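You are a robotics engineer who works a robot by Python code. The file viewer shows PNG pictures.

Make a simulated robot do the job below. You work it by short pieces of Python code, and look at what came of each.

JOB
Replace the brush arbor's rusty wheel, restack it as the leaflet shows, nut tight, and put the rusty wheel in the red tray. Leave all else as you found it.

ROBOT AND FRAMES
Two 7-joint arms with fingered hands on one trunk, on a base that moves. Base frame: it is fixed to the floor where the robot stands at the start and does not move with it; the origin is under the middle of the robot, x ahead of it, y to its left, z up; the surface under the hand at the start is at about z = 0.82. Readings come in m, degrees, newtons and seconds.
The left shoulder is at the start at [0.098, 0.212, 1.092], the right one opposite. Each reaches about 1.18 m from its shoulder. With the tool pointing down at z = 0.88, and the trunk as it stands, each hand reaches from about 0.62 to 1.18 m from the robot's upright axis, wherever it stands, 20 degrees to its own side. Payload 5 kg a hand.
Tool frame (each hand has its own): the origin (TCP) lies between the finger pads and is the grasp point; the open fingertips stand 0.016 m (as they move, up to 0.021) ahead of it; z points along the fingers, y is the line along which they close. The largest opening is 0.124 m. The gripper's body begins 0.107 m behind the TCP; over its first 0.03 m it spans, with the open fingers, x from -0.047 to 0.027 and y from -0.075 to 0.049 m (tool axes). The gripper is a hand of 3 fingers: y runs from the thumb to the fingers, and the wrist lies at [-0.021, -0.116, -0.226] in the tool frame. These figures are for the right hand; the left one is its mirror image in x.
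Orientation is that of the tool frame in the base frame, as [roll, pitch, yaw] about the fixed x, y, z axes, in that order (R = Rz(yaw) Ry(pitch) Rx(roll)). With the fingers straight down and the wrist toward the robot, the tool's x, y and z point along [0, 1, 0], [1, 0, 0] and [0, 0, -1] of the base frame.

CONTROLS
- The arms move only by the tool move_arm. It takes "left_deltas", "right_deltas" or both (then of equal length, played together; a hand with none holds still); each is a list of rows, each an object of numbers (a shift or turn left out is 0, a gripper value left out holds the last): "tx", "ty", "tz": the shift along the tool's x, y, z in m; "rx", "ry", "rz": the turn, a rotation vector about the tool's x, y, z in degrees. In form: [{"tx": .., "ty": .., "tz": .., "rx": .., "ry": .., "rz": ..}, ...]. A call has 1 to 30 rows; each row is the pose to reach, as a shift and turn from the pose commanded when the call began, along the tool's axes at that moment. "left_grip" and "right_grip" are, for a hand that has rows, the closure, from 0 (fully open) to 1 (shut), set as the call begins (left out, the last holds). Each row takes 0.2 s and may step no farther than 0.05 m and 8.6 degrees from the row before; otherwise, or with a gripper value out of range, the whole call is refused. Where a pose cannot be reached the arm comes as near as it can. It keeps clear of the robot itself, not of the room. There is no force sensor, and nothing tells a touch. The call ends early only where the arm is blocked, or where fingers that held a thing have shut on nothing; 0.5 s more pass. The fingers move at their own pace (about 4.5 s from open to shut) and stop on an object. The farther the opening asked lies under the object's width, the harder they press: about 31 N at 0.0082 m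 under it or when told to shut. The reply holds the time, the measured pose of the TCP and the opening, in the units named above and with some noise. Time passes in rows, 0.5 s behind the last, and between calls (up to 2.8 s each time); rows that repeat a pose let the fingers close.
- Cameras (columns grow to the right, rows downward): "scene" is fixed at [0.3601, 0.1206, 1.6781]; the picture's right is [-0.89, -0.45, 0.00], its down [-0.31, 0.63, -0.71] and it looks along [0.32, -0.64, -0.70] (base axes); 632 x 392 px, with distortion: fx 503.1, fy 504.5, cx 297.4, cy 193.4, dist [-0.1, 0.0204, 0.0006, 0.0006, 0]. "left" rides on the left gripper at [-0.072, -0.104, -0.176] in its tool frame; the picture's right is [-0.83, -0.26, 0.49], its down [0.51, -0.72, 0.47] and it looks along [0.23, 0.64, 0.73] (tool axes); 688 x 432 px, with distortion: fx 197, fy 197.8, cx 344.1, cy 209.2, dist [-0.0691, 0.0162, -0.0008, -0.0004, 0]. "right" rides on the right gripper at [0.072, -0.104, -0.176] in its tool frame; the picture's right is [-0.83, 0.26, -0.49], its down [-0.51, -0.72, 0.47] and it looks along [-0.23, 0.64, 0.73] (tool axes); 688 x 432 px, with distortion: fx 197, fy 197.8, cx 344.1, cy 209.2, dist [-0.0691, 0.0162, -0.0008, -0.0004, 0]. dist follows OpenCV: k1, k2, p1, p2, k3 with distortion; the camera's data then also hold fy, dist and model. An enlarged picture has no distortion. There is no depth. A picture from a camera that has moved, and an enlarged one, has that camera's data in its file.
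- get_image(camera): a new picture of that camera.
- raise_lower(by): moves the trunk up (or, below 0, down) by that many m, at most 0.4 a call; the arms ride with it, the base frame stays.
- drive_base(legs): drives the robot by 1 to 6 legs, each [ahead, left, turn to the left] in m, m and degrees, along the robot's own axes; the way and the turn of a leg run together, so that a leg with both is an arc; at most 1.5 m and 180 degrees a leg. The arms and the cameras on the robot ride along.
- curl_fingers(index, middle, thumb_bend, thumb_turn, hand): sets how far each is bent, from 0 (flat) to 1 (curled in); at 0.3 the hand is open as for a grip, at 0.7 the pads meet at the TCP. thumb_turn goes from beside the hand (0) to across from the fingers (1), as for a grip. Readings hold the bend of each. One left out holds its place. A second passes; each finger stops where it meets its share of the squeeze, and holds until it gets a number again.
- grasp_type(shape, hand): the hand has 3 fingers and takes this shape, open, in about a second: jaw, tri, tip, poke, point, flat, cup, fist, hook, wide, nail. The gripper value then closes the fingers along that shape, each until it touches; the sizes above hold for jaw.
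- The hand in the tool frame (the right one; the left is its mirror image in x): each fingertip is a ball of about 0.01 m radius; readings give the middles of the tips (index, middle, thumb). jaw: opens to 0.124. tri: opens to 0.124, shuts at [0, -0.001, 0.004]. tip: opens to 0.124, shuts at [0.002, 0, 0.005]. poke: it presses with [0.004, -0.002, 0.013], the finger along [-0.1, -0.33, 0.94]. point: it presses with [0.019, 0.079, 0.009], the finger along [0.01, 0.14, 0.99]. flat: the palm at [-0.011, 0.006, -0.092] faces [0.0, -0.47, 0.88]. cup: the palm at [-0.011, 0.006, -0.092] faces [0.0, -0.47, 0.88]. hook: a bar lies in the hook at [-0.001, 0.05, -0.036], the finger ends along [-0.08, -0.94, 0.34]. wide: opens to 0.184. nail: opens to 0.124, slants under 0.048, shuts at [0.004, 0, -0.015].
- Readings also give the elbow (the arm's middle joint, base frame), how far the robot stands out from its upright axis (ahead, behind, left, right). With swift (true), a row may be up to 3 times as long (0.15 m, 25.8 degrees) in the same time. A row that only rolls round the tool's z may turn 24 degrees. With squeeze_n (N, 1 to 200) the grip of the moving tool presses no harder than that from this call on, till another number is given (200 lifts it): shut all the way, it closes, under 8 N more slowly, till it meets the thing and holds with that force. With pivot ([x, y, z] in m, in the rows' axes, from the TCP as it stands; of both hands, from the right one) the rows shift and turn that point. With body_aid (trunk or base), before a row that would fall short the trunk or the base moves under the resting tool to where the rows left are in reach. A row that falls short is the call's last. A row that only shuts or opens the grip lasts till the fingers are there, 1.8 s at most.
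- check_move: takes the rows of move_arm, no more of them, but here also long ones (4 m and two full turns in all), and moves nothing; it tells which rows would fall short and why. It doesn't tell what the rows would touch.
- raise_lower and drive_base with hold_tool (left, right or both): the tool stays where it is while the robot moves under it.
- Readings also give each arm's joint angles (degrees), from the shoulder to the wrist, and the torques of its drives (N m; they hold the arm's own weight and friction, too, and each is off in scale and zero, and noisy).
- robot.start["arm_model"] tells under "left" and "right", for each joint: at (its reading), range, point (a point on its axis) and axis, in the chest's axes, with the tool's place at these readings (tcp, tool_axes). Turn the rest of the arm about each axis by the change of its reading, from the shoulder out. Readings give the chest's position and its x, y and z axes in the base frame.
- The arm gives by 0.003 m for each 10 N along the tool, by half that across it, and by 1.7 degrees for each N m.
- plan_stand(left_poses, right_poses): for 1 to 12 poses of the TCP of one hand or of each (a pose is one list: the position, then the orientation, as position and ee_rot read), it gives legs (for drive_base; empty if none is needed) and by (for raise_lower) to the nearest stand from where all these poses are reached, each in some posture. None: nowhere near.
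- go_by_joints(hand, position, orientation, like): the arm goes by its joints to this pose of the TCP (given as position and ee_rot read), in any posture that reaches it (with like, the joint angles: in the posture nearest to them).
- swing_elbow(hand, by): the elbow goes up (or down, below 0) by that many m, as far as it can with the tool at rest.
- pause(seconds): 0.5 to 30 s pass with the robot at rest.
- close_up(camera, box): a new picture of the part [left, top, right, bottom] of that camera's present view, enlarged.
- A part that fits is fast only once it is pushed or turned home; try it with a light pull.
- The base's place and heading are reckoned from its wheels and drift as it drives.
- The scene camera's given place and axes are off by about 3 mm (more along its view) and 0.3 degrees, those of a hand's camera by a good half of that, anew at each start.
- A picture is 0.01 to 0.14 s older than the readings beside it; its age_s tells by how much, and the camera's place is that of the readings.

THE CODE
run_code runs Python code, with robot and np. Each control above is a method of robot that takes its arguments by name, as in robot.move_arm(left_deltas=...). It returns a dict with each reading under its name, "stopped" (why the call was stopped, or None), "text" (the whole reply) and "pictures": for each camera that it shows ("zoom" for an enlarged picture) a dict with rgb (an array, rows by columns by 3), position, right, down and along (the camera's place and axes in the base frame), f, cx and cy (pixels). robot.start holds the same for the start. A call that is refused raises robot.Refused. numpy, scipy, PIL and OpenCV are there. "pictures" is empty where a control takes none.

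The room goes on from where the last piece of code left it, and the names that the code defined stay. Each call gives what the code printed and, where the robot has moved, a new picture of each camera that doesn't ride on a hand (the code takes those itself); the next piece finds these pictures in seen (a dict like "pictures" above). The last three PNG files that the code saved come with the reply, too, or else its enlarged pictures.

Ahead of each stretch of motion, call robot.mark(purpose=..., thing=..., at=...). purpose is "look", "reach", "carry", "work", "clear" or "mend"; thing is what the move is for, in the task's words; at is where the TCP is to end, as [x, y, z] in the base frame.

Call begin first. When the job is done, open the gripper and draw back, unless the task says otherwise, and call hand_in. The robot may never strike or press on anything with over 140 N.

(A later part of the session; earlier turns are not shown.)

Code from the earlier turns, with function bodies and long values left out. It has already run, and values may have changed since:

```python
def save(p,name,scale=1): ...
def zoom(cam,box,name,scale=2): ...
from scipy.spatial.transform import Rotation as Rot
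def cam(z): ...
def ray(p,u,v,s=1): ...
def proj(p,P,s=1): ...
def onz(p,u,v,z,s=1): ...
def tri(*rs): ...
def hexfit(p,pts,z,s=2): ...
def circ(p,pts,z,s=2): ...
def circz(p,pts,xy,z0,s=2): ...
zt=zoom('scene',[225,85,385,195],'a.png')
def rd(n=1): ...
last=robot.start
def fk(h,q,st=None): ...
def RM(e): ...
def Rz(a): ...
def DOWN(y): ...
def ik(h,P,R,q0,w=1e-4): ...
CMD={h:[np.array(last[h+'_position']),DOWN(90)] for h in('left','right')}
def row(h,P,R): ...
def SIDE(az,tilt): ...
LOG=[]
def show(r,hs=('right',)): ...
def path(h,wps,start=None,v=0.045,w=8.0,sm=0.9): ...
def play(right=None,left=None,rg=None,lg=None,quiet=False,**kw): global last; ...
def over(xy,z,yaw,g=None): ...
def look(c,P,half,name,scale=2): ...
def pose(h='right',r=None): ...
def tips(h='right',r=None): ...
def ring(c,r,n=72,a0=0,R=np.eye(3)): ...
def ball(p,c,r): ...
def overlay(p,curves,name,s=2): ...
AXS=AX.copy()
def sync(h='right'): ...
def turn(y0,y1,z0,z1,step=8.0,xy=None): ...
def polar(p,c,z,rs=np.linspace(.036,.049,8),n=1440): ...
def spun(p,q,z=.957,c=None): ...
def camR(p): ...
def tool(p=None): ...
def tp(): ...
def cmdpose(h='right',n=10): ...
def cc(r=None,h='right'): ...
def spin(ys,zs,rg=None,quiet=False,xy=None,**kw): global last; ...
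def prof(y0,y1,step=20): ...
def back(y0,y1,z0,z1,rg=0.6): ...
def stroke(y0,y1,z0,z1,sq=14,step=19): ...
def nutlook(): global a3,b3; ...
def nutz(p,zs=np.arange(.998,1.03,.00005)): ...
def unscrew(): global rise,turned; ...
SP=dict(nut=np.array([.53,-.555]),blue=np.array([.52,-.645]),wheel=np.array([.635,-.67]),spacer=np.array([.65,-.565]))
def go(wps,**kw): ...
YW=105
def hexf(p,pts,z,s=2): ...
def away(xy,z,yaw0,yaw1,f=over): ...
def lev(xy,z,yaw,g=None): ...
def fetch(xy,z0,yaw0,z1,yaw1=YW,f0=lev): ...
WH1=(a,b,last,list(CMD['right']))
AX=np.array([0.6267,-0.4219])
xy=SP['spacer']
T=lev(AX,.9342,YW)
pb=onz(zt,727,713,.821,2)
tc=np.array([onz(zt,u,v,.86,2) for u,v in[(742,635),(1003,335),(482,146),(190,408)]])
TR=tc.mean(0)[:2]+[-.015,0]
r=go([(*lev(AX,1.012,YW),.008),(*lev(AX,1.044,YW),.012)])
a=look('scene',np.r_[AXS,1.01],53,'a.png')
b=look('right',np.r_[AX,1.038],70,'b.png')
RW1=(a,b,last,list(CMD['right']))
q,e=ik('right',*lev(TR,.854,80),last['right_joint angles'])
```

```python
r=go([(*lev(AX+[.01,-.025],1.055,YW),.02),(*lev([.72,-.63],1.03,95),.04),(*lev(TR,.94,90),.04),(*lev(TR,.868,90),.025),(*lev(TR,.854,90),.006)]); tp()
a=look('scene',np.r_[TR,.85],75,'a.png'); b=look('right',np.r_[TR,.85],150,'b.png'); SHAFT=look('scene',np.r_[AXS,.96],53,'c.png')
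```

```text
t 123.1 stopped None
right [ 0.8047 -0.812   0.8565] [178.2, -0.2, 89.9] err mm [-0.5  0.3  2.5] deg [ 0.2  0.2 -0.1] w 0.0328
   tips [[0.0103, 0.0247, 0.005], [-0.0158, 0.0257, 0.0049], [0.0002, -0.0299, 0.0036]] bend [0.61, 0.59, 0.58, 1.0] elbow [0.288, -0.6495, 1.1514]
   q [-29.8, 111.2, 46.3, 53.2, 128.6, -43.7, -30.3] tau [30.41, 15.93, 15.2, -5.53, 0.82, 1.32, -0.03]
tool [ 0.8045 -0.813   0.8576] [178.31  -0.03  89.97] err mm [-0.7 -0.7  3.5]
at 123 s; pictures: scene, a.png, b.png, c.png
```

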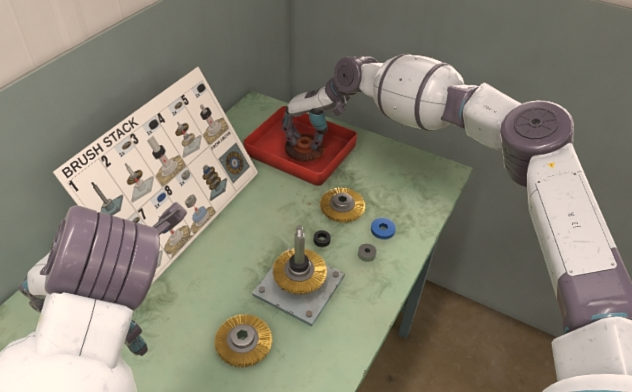

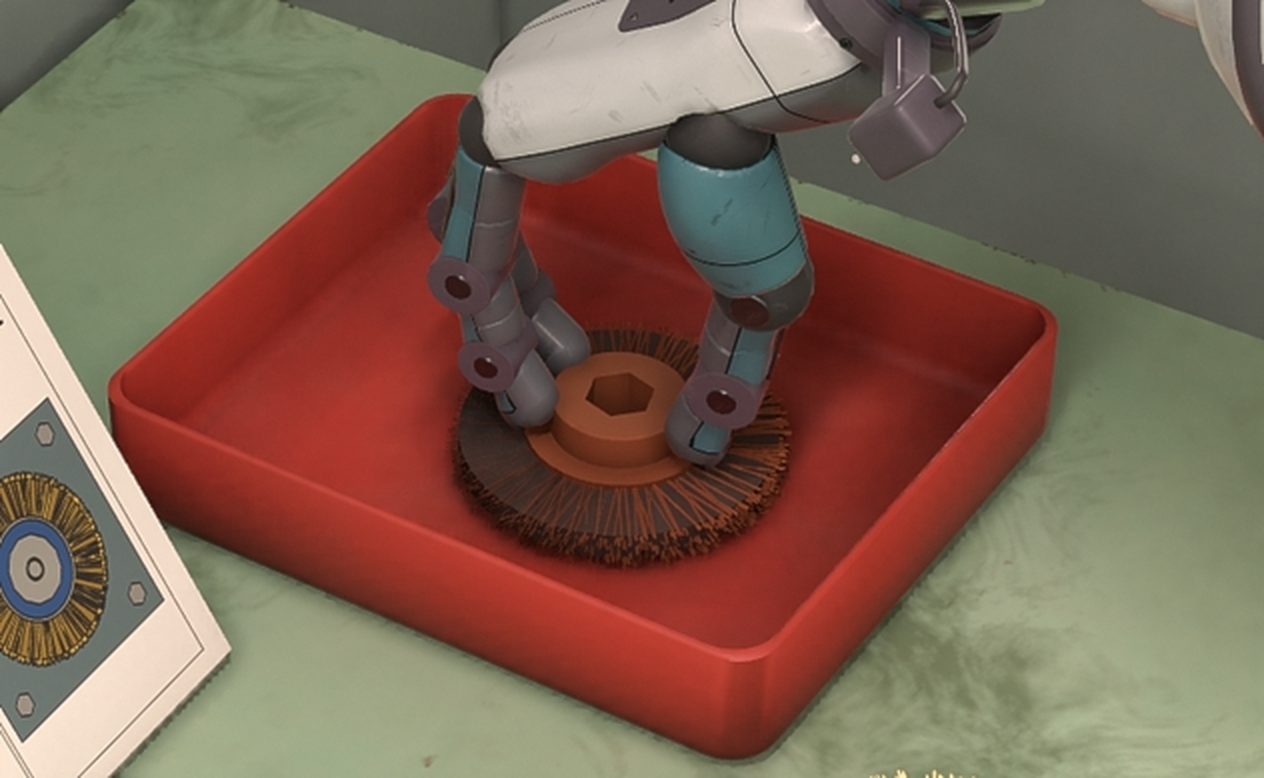

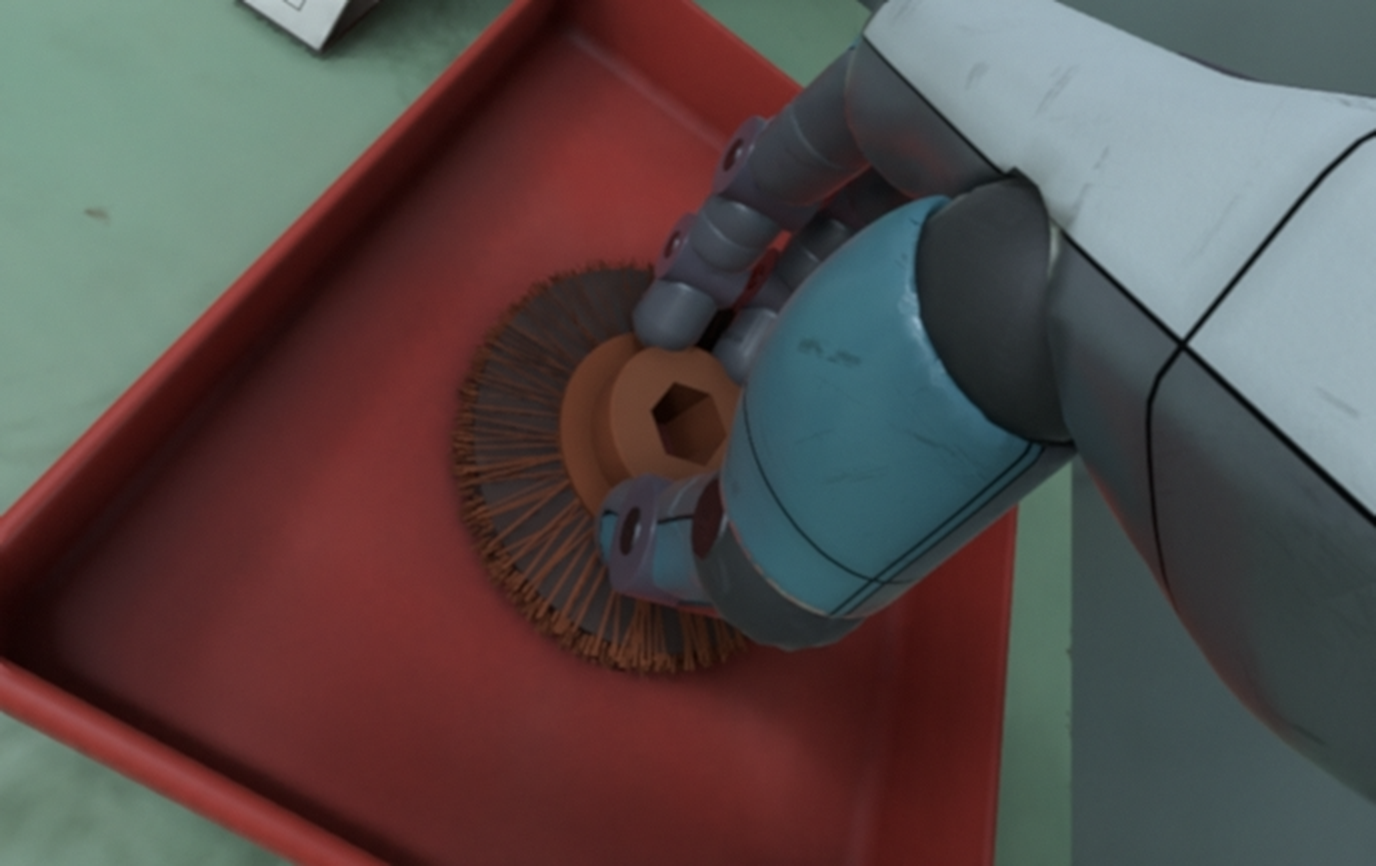

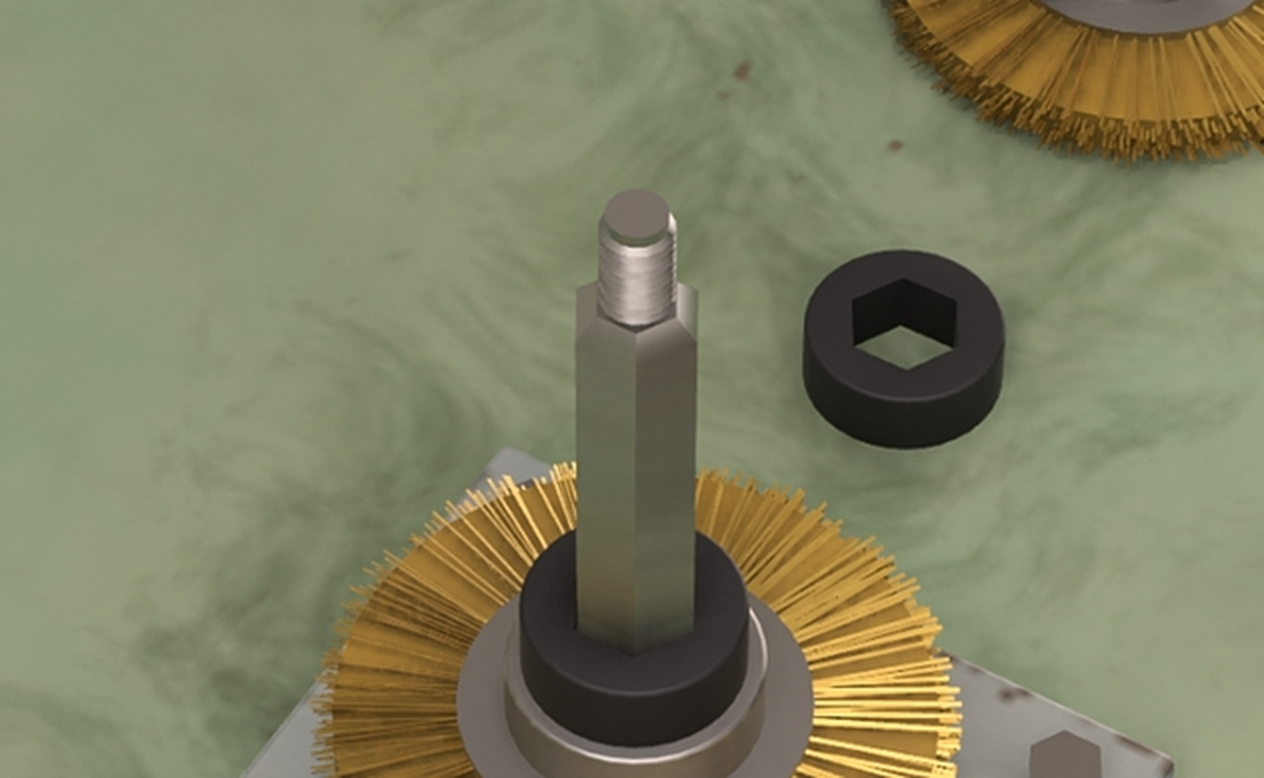

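```python
cw=look('scene',np.r_[SP['wheel'],.84],53,'c.png')
robot.mark(purpose='clear',thing='rusty wheel',at=[float(x) for x in CMD['right'][0]])
r=play(right=[tuple(CMD['right'])],rg=0.53,quiet=True)
NW=np.array([0.6640,-0.2598]); YN=YW+16.5
robot.mark(purpose='reach',thing='new brass wheel',at=[float(x) for x in lev(NW,.85,YN)[0]])
r=go([(*lev(TR,.90,90),.025),(*lev([.78,-.74],1.0,95),.045),(*lev([.74,-.56],1.05,103),.048),(*lev([.69,-.35],1.05,114),.048),(*lev(NW+[.002,-.008],.98,YN),.045),(*lev(NW,.91,YN),.035),(*lev(NW,.872,YN),.02)]); tp()
a=look('scene',np.r_[NW,.85],53,'a.png'); b=look('right',np.r_[NW,.846],70,'b.png')
```

```text
t 129.5 stopped None
right [ 0.6615 -0.256   0.8732] [178.3, -0.1, 121.3] err mm [-0.5 -0.4  1.2] deg [-0.1  0.3 -0.2] w 0.0582
   tips [[0.0086, 0.0394, 0.0049], [-0.0152, 0.0388, 0.0055], [0.0008, -0.0394, 0.0038]] bend [0.51, 0.51, 0.53, 1.0] elbow [0.2675, -0.6392, 1.2183]
   q [-10.1, 113.5, 38.8, 125.5, 78.3, -37.4, 30.8] tau [27.54, 14.99, 17.53, -3.21, -0.08, 1.25, -0.03]
tool [ 0.6592 -0.2559  0.8728] [178.39   0.13 121.38] err mm [-2.8 -0.3  0.8]
at 129 s; pictures: scene, c.png, a.png, b.png
```

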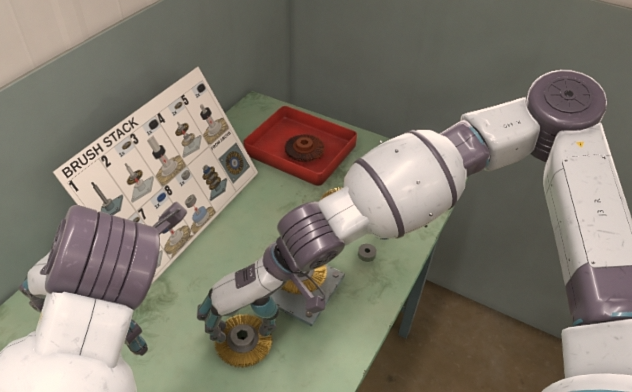

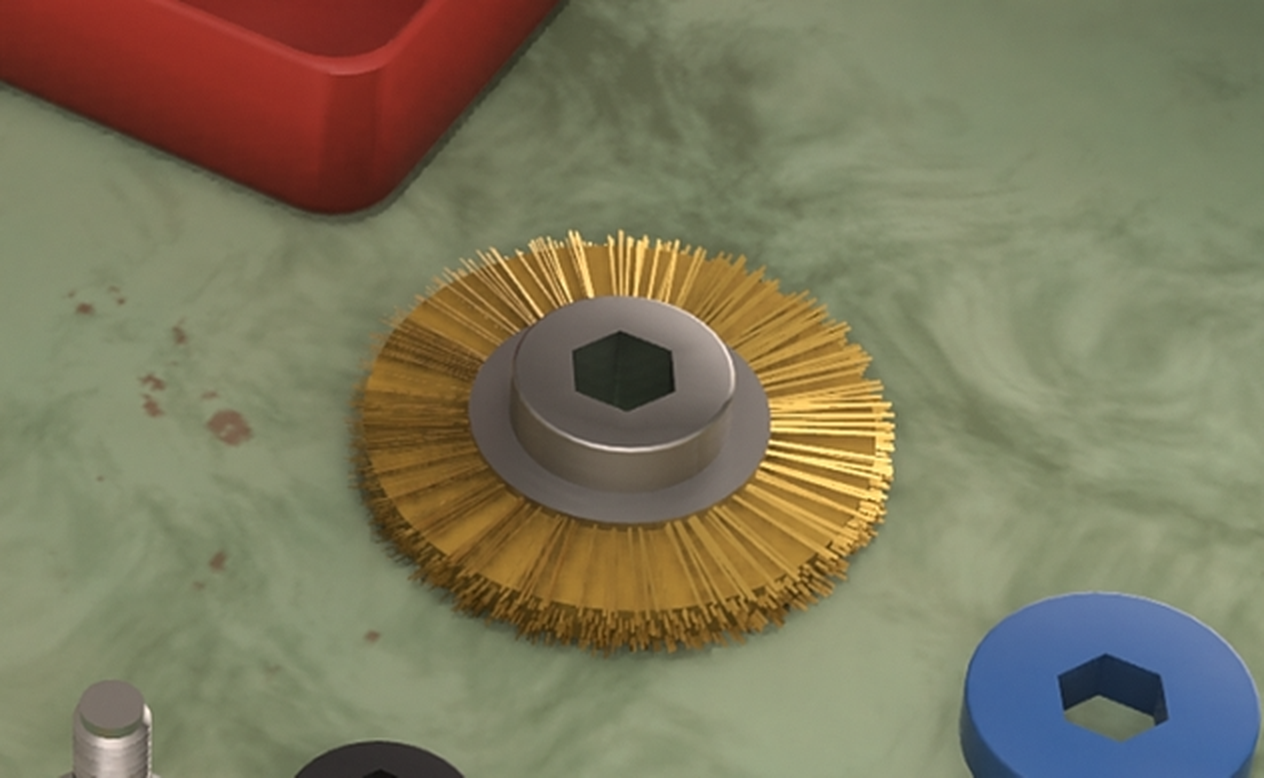

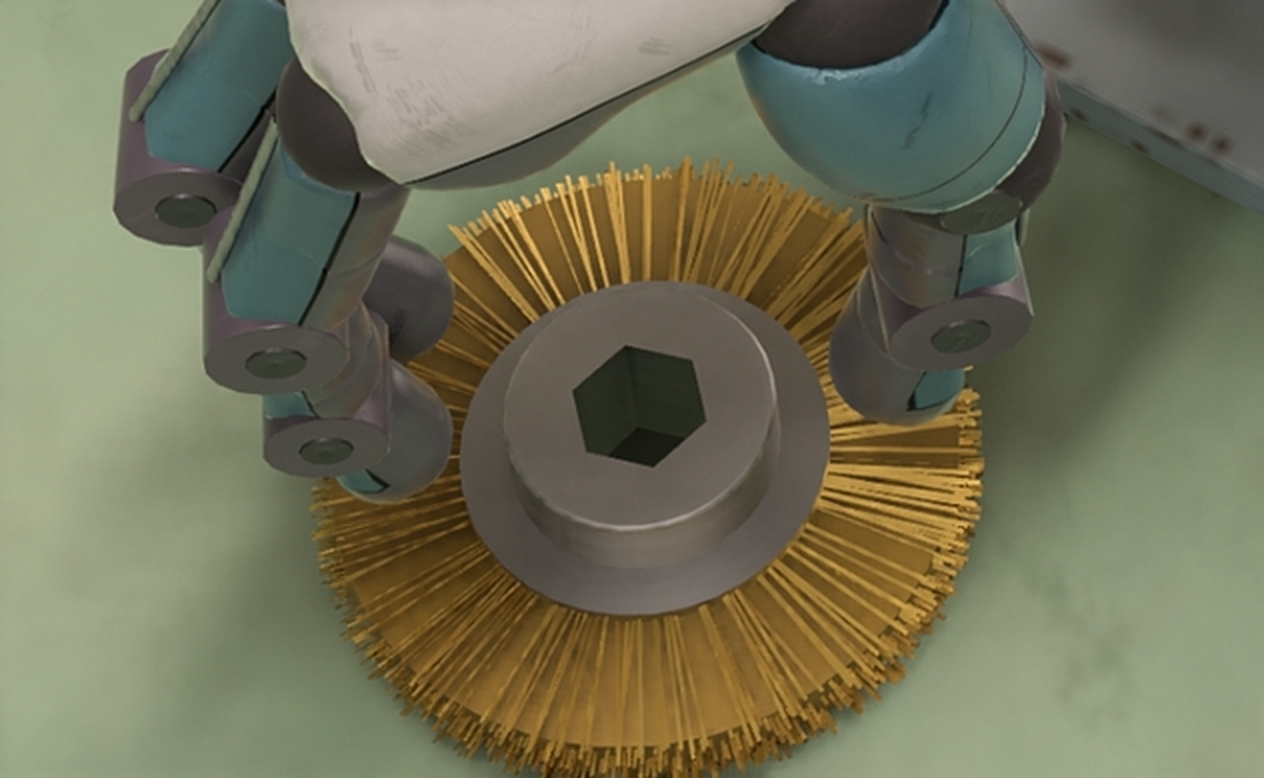

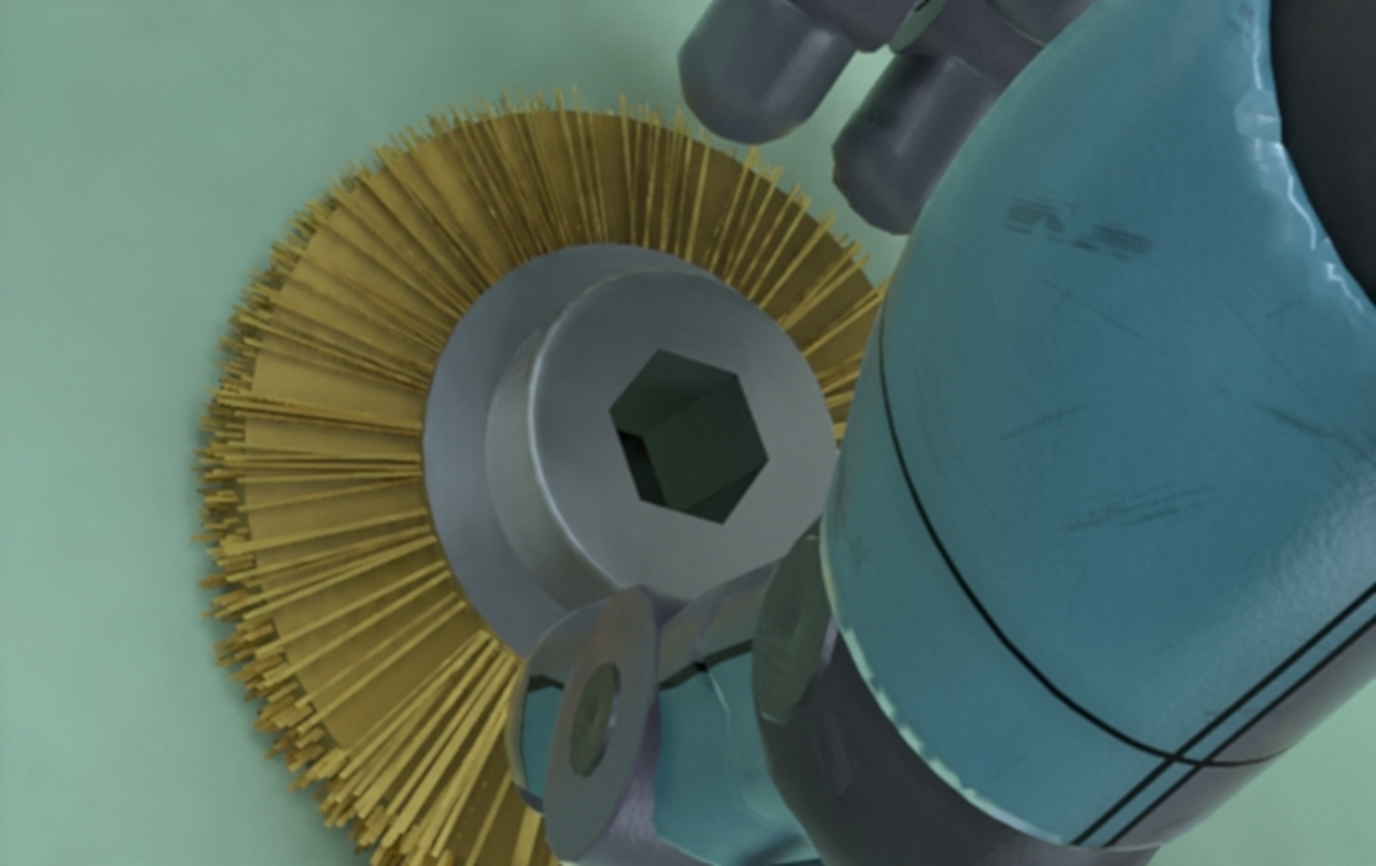

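```python
def intool(p,pts,dz):
    """hex top, dz under the TCP: centre in level hand axes, angle relative to the hand's yaw"""
    t,R=tool(p); c,rad,ang,res=hexf(p,pts,t[2]-dz); y=np.degrees(np.arctan2(R[1,0],R[0,0])); return (DOWN(y).T@np.r_[c-t[:2],0])[:2],rad,round((ang-y)%60,2),res
ref1=intool(WH1[1],[(660,352),(606,417),(639,515),(728,542),(778,474),(743,381)],.0055)
ref2=intool(RW1[1],[(646,334),(593,399),(625,497),(714,525),(762,457),(728,363)],.0055)
now=intool(b,[(659,348),(609,409),(639,499),(722,524),(769,459),(737,374)],.0265)
print(ref1,ref2,now,sep='\n')
REFC=(ref1[0]+ref2[0])/2
d=(DOWN(YN)@np.r_[now[0]-REFC,0])[:2]; print(d)
assert np.linalg.norm(d)<.004
NW=NW+d
T=lev(NW,.8497,YN)
r=go([(*T,.009)],rg=0.57); tp()
r=play(right=[T],rg=1.0,squeeze_n=18); tp(); print(cc())
bN=look('right',np.r_[NW,.846],70,'c.png')
robot.mark(purpose='carry',thing='new brass wheel',at=[float(x) for x in lev(AX,.936,YW)[0]])
if .029<r['right_width']<.037:
    r=go([(*lev(NW,.865,YN),.008),(*lev(NW,.92,YN),.025),(*lev(NW+[-.003,-.015],1.02,117),.032),(*lev(AX+[.018,.08],1.058,110),.03),(*lev(AX,1.056,YW),.025),(*lev(AX,1.042,YW),.008)]); tp(); print(cc())
a=look('scene',np.r_[AXS,1.01],53,'a.png'); b=look('right',np.r_[AX,1.036],70,'b.png')
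```

```text
(array([-0.0044, -0.0014]), np.float64(0.01152), np.float64(10.09), np.float64(0.00019))
(array([-0.004 , -0.0019]), np.float64(0.01143), np.float64(9.94), np.float64(0.00023))
(array([-0.0058,  0.0003]), np.float64(0.01133), np.float64(10.69), np.float64(7e-05))
[ 0.0025 -0.0003]
t 130.7 stopped None
right [ 0.6641 -0.2568  0.8514] [178.2, 0.0, 121.4] err mm [-0.5 -0.8  1.7] deg [-0.1  0.2 -0.1] w 0.0528
   tips [[0.0085, 0.0359, 0.005], [-0.0142, 0.0369, 0.0047], [0.0, -0.0379, 0.0043]] bend [0.53, 0.53, 0.54, 1.0] elbow [0.2761, -0.6387, 1.2149]
   q [-12.2, 114.2, 38.0, 124.9, 75.5, -35.5, 32.4] tau [26.02, 14.85, 15.9, -2.99, 0.01, 0.99, -0.05]
tool [ 0.6634 -0.2566  0.8527] [178.36   0.09 121.41] err mm [-1.1 -0.7  3. ]
t 132.1 stopped None
right [ 0.6647 -0.2567  0.8495] [178.3, 0.0, 121.5] err mm [ 0.1 -0.7 -0.2] deg [-0.2  0.3 -0. ] w 0.0366
   tips [[0.0093, 0.0251, 0.0034], [-0.0157, 0.0261, 0.006], [-0.0001, -0.0302, 0.0027]] bend [0.61, 0.59, 0.57, 1.0] elbow [0.2761, -0.6387, 1.2149]
   q [-12.3, 114.2, 38.0, 124.9, 75.4, -35.5, 32.4] tau [27.01, 14.55, 16.58, -2.6, -0.01, 0.93, 0.03]
tool [ 0.6641 -0.2556  0.8514] [178.41   0.1  121.4 ] err mm [-0.4  0.3  1.7]
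(array([-0.0043, -0.001 ]), np.float64(0.029453090971421264))
t: 133.7
left_position: [0.7555, -0.0689, 1.1042]
left_ee_rot: [180.0, -0.1, 90.0]
left_width: 0.1236
left_shape: jaw
left_bend: [0.3, 0.3, 0.3, 0.97]
left_fingertips: [[-0.0102, 0.0714, 0.0039], [0.0154, 0.0724, 0.0053], [-0.0005, -0.0716, 0.0021]]
left_joint angles: [120.0, 14.2, -52.4, 100.1, 49.0, -115.2, 62.0]
left_joint torques: [48.72, -1.74, 14.75, 1.66, -1.78, 1.37, 0.12]
left_elbow: [0.568, 0.3004, 1.0663]
right_position: [0.6615, -0.2598, 0.9514]
right_ee_rot: [177.9, 0.1, 120.3]
right_width: 0.0203
right_shape: jaw
right_bend: [0.63, 0.64, 0.62, 1.0]
right_fingertips: [[0.0075, 0.0203, 0.0046], [-0.0149, 0.019, 0.0052], [0.0001, -0.0218, 0.0024]]
right_joint angles: [-2.7, 112.9, 41.4, 124.5, 88.8, -44.0, 25.7]
right_joint torques: [25.08, 17.64, 17.48, -5.17, 0.11, 1.2, 0.07]
right_elbow: [0.2471, -0.6431, 1.2372]
right joints allow a turn about the tool's z of: [150.0, -190.0]
trunk travel left (down, up): [-0.28, 0.283]
robot x, y, heading: [-0.0004, 0.0017, 0.0]
stands out: [0.852, 0.297, 0.385, 0.736]
chest position: [0.08, -0.0011, 1.1025]
chest axes: [[0.8102, -0.0001, -0.5862], [0.0, 1.0, -0.0001], [0.5862, 0.0001, 0.8102]]
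stopped in row 7 (right hand): the held thing left the tool; the commanded pose is now the measured one
t 133.7 stopped stopped in row 7 (right hand): the held thing left the tool; the commanded pose is now the measured one
right [ 0.6615 -0.2598  0.9514] [177.9, 0.1, 120.3] err mm [ 35.5 157.5 -90.6] deg [-0.1 -0.1 15.3] w 0.0203
   tips [[0.0075, 0.0203, 0.0046], [-0.0149, 0.019, 0.0052], [0.0001, -0.0218, 0.0024]] bend [0.63, 0.64, 0.62, 1.0] elbow [0.2471, -0.6431, 1.2372]
   q [-2.7, 112.9, 41.4, 124.5, 88.8, -44.0, 25.7] tau [25.08, 17.64, 17.48, -5.17, 0.11, 1.2, 0.07]
tool [ 0.6617 -0.2598  0.9533] [178.04   0.18 120.4 ] err mm [ 35.7 157.5 -88.7]
(array([-0.0026,  0.0004]), np.float64(0.022333155489522284))
at 134 s; pictures: scene, c.png, a.png, b.png
```

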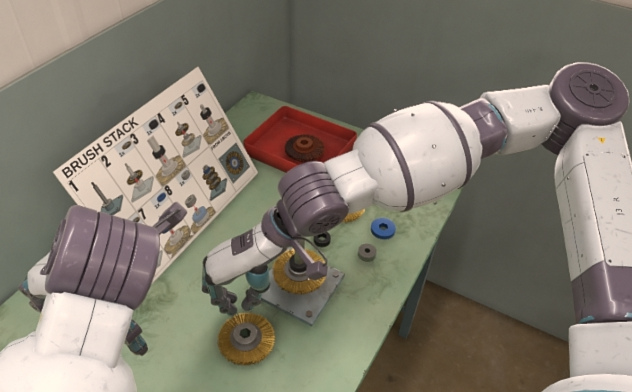

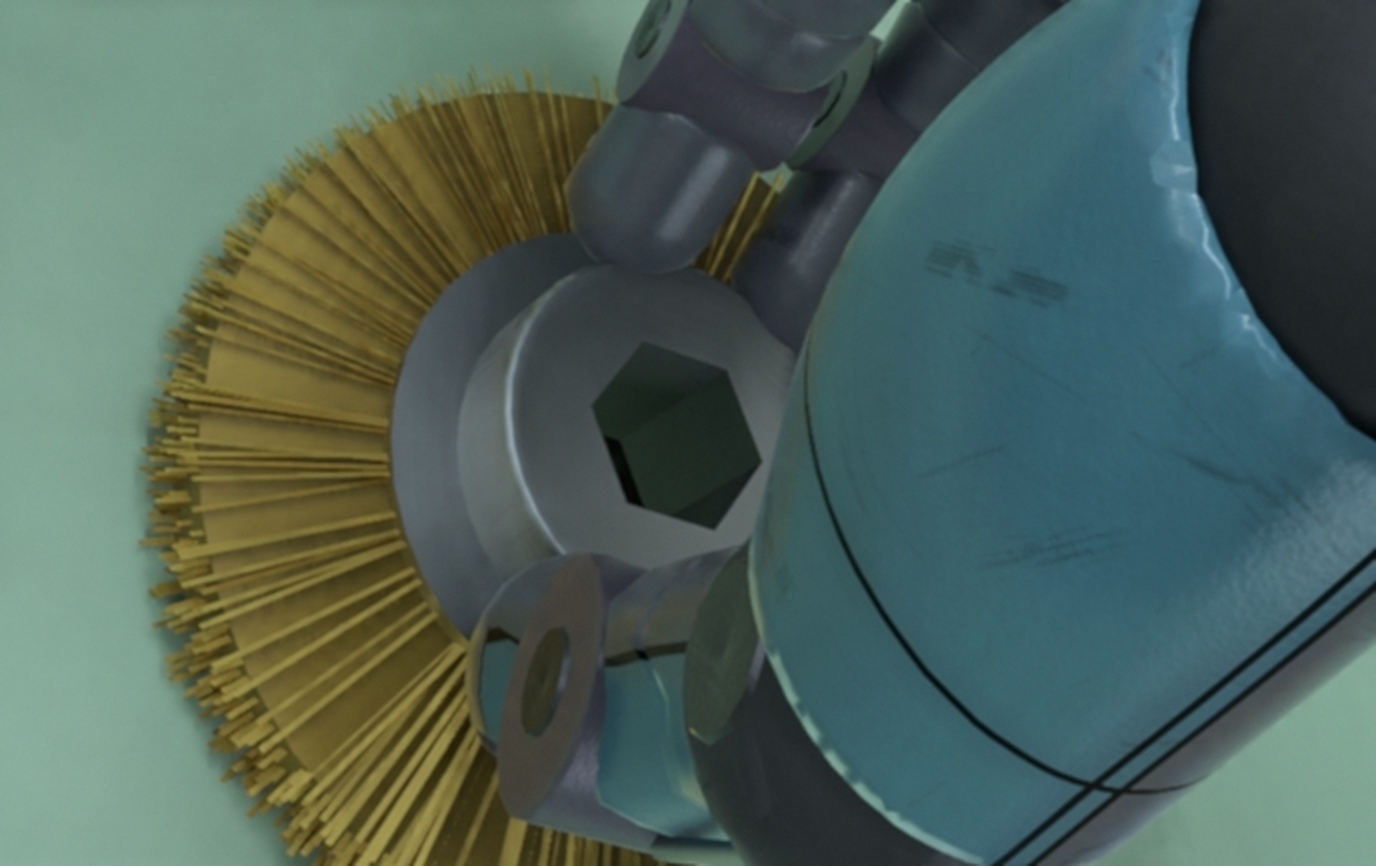

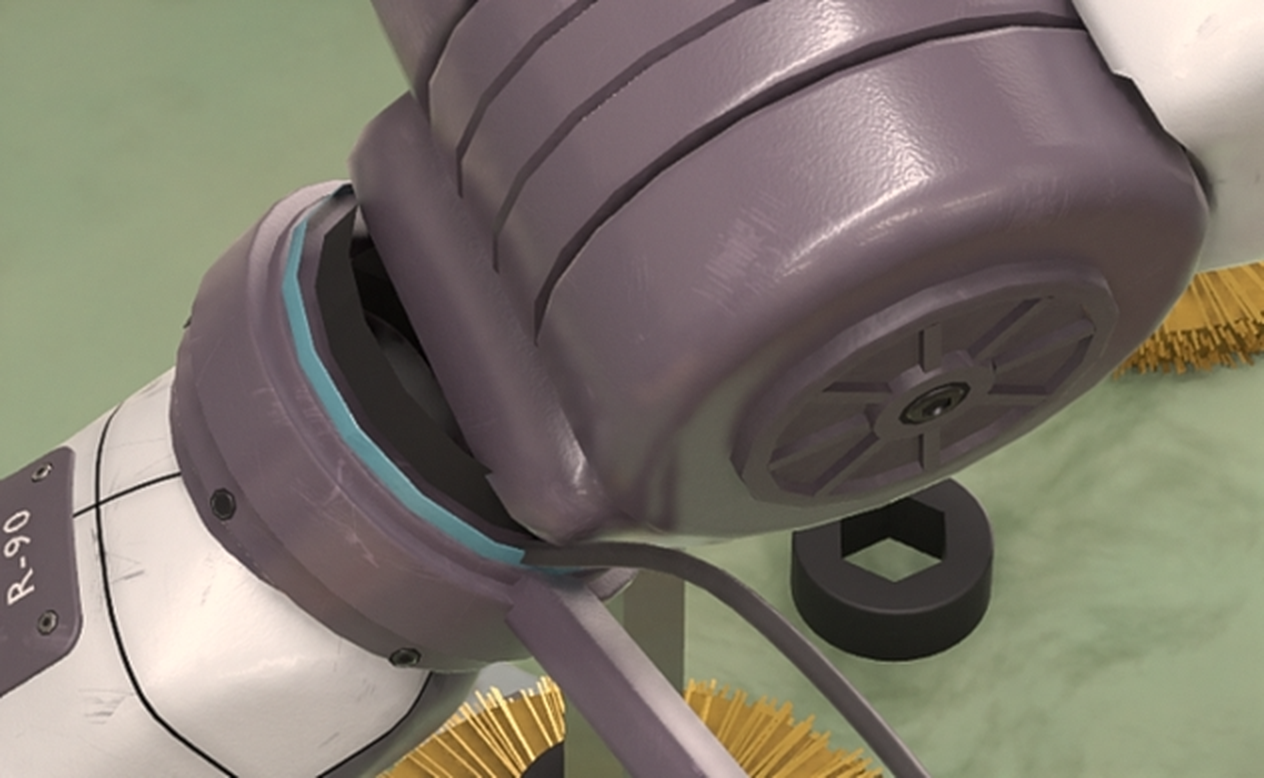

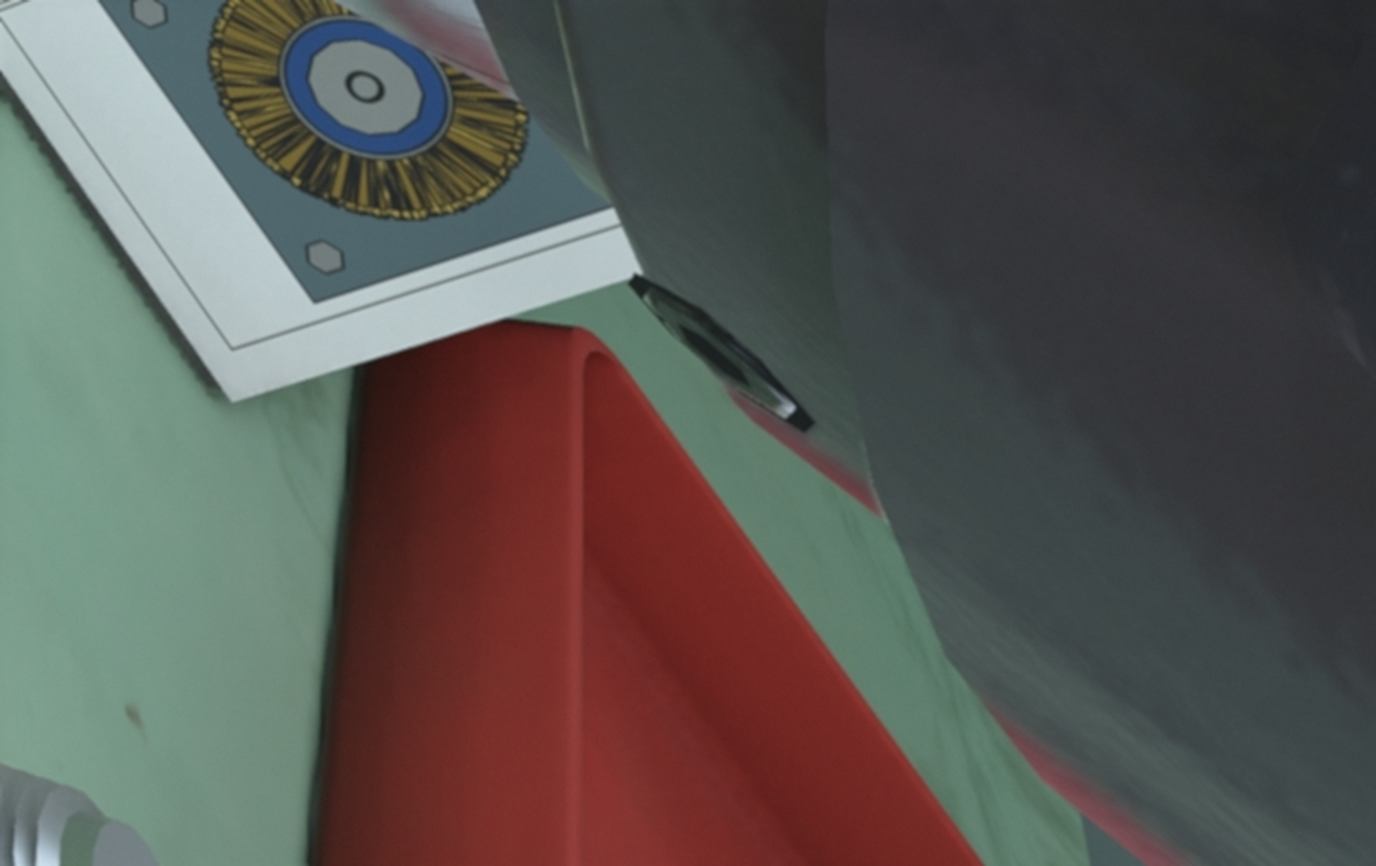

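```python
CMD['right']=cmdpose()
a=look('scene',np.r_[NW,.85],53,'a.png'); b=look('right',np.r_[NW,.846],70,'b.png'); c=look('left',np.r_[NW,.846],70,'c.png')
for x,_ in LOG:
    if .028<x['right_width']<.04 and x['t']>85: print(x['t'],x['right_width'],x['right_position'][2],x['right_fingertips'])
```

```text
cmd [ 0.6601 -0.2618  0.951 ] [177.97   0.02 120.3 ] vs mine mm [ 34.1 155.5 -91. ] res 0.0005
89.9 0.0338 0.9768 [[0.0085, 0.0253, 0.0049], [-0.016, 0.0265, 0.0056], [0.0003, -0.0293, 0.0048]]
92.5 0.0326 1.0392 [[0.0084, 0.0251, 0.0054], [-0.016, 0.0265, 0.0056], [-0.0001, -0.0293, 0.0046]]
96.2 0.0325 0.8508 [[0.0084, 0.0251, 0.0054], [-0.016, 0.0265, 0.0056], [-0.002, -0.029, 0.0039]]
103.1 0.0304 0.9469 [[0.0096, 0.0241, 0.005], [-0.0166, 0.0256, 0.005], [0.0012, -0.0256, 0.0033]]
105.9 0.0289 1.0281 [[0.0094, 0.023, 0.0046], [-0.0153, 0.0249, 0.0046], [0.0004, -0.0253, 0.0047]]
108.8 0.029 0.8375 [[0.0094, 0.023, 0.0046], [-0.0153, 0.0249, 0.0046], [-0.0006, -0.0249, 0.0032]]
115.6 0.0336 0.9356 [[0.0093, 0.0248, 0.0047], [-0.0157, 0.0268, 0.0047], [0.0001, -0.0287, 0.0037]]
118.8 0.031 1.0449 [[0.0093, 0.0248, 0.0047], [-0.0153, 0.0255, 0.0057], [-0.0006, -0.0301, 0.0038]]
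123.1 0.0328 0.8565 [[0.0103, 0.0247, 0.005], [-0.0158, 0.0257, 0.0049], [0.0002, -0.0299, 0.0036]]
132.1 0.0366 0.8495 [[0.0093, 0.0251, 0.0034], [-0.0157, 0.0261, 0.006], [-0.0001, -0.0302, 0.0027]]
at 134 s; pictures: scene, a.png, b.png, c.png
```

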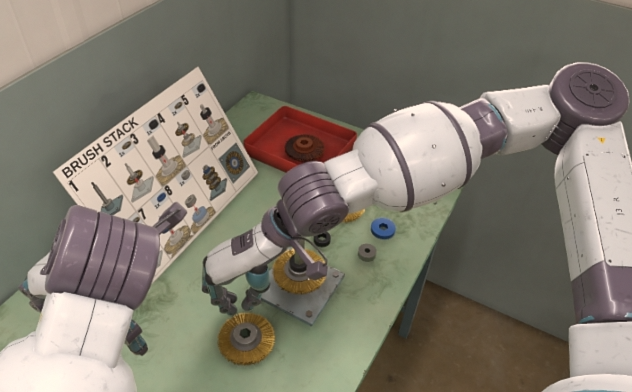

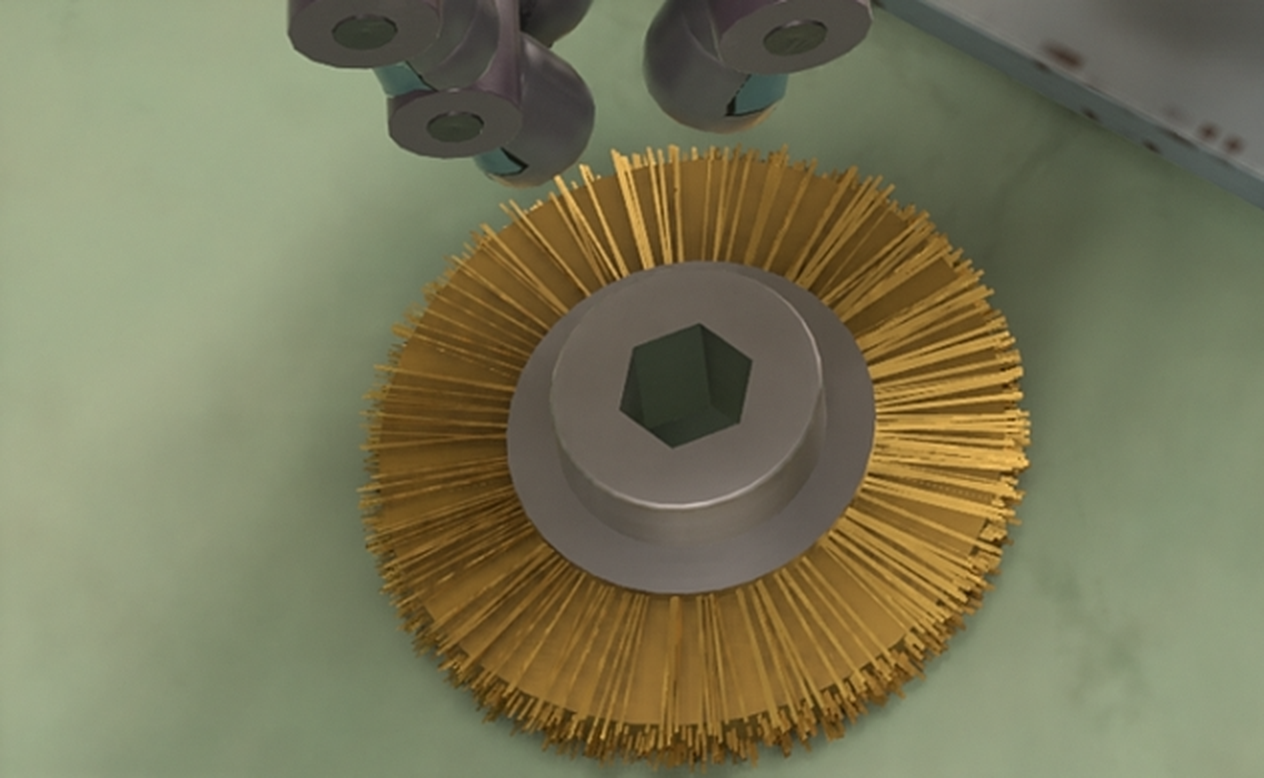

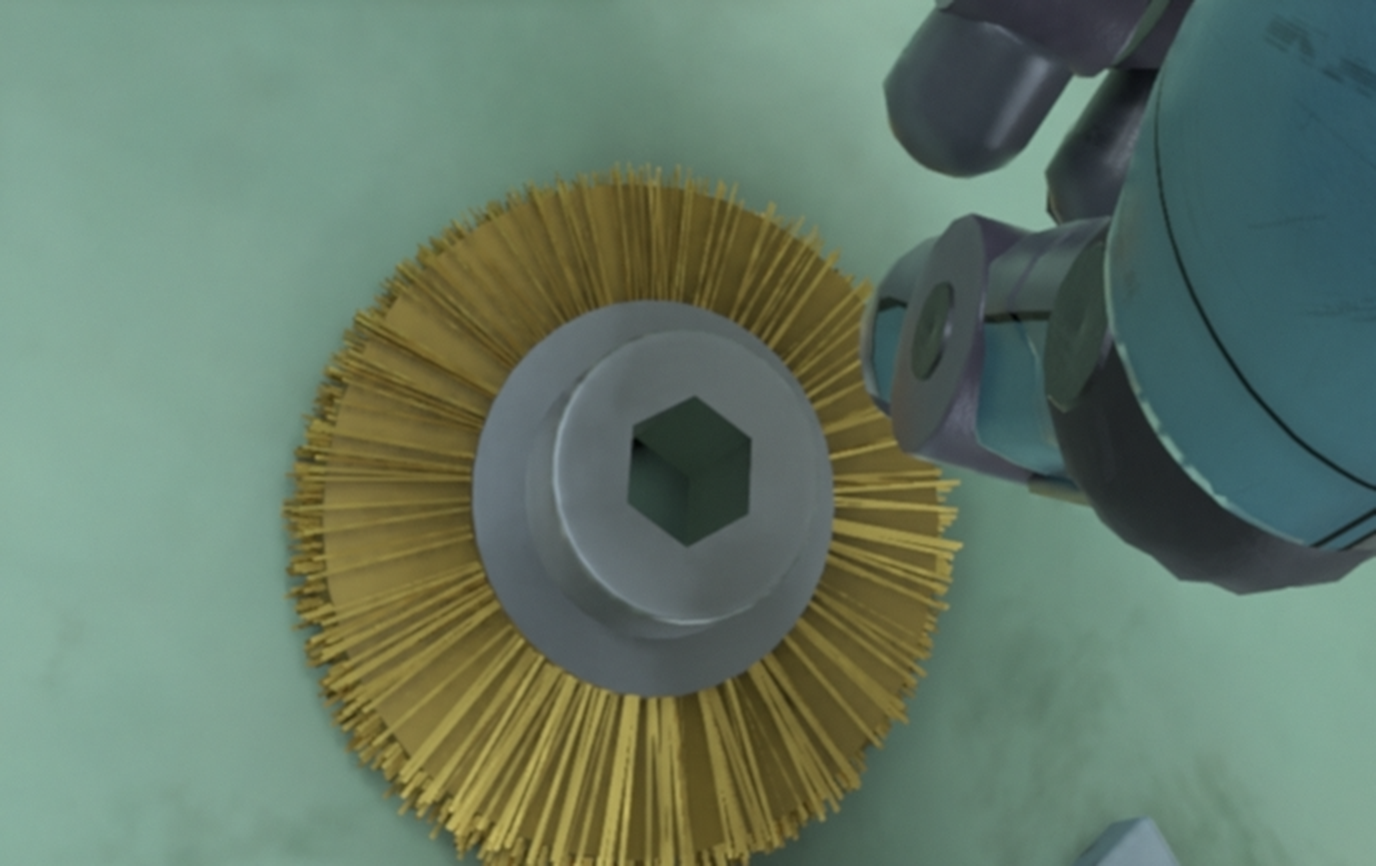

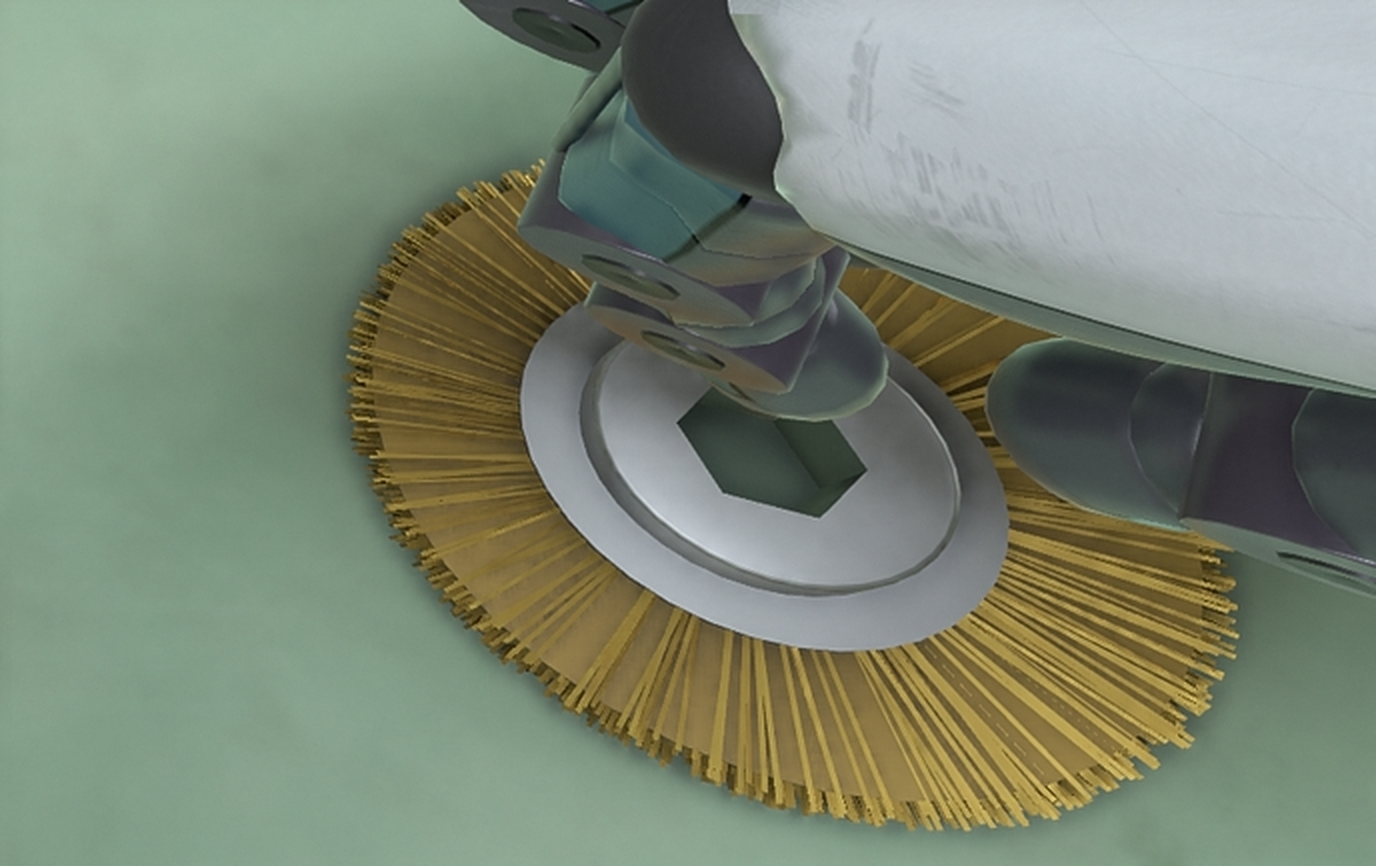

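```python
hs=hexf(a,[(699,323),(633,348),(620,410),(673,449),(740,423),(753,361)],.8458); hb=hexf(b,[(695,395),(633,426),(627,502),(687,547),(749,514),(752,438)],.8462); print(hs,hb)
NW=hs[0]+np.array([0.0006,-0.0010]); YN=YW+((hs[2]-56.1+30)%60-30); print(NW,YN)
TR1=Rot.from_euler('x',-1,degrees=True).as_matrix(); GR=np.array([-0.0025,0,0])
def rim(xy,z,yaw):
    R=DOWN(yaw)@TR1; return (np.r_[xy[0],xy[1],z]-R@GR,R)
robot.mark(purpose='mend',thing='new brass wheel',at=[float(x) for x in rim(NW,.835,YN)[0]])
r=go([(*rim(NW,.872,YN),.0048)],rg=0.0); tp()
a=look('scene',np.r_[NW,.85],53,'a.png'); b=look('right',np.r_[NW,.846],130,'b.png')
```

```text
(array([ 0.6611, -0.2647]), np.float64(0.01131), np.float64(49.99), np.float64(0.00012)) (array([ 0.6605, -0.2658]), np.float64(0.0114), np.float64(49.47), np.float64(9e-05))
[ 0.6617 -0.2657] 98.89
t 138.1 stopped None
right [ 0.6643 -0.2632  0.8728] [179.1, 0.2, 99.1] err mm [3.  0.1 0.8] deg [-0.2  0.1  0.2] w 0.1164
   tips [[0.0089, 0.0696, 0.004], [-0.0152, 0.0721, 0.0049], [0.0001, -0.0723, 0.0017]] bend [0.31, 0.3, 0.34, 0.97] elbow [0.2835, -0.6278, 1.2362]
   q [-9.6, 116.7, 38.7, 129.2, 62.0, -49.2, 65.9] tau [28.48, 14.43, 17.29, -3.94, -0.48, 0.73, 0.11]
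tool [ 0.6641 -0.2626  0.8726] [179.14   0.16  99.01] err mm [2.7 0.6 0.6]
at 139 s; pictures: scene, a.png, b.png
```

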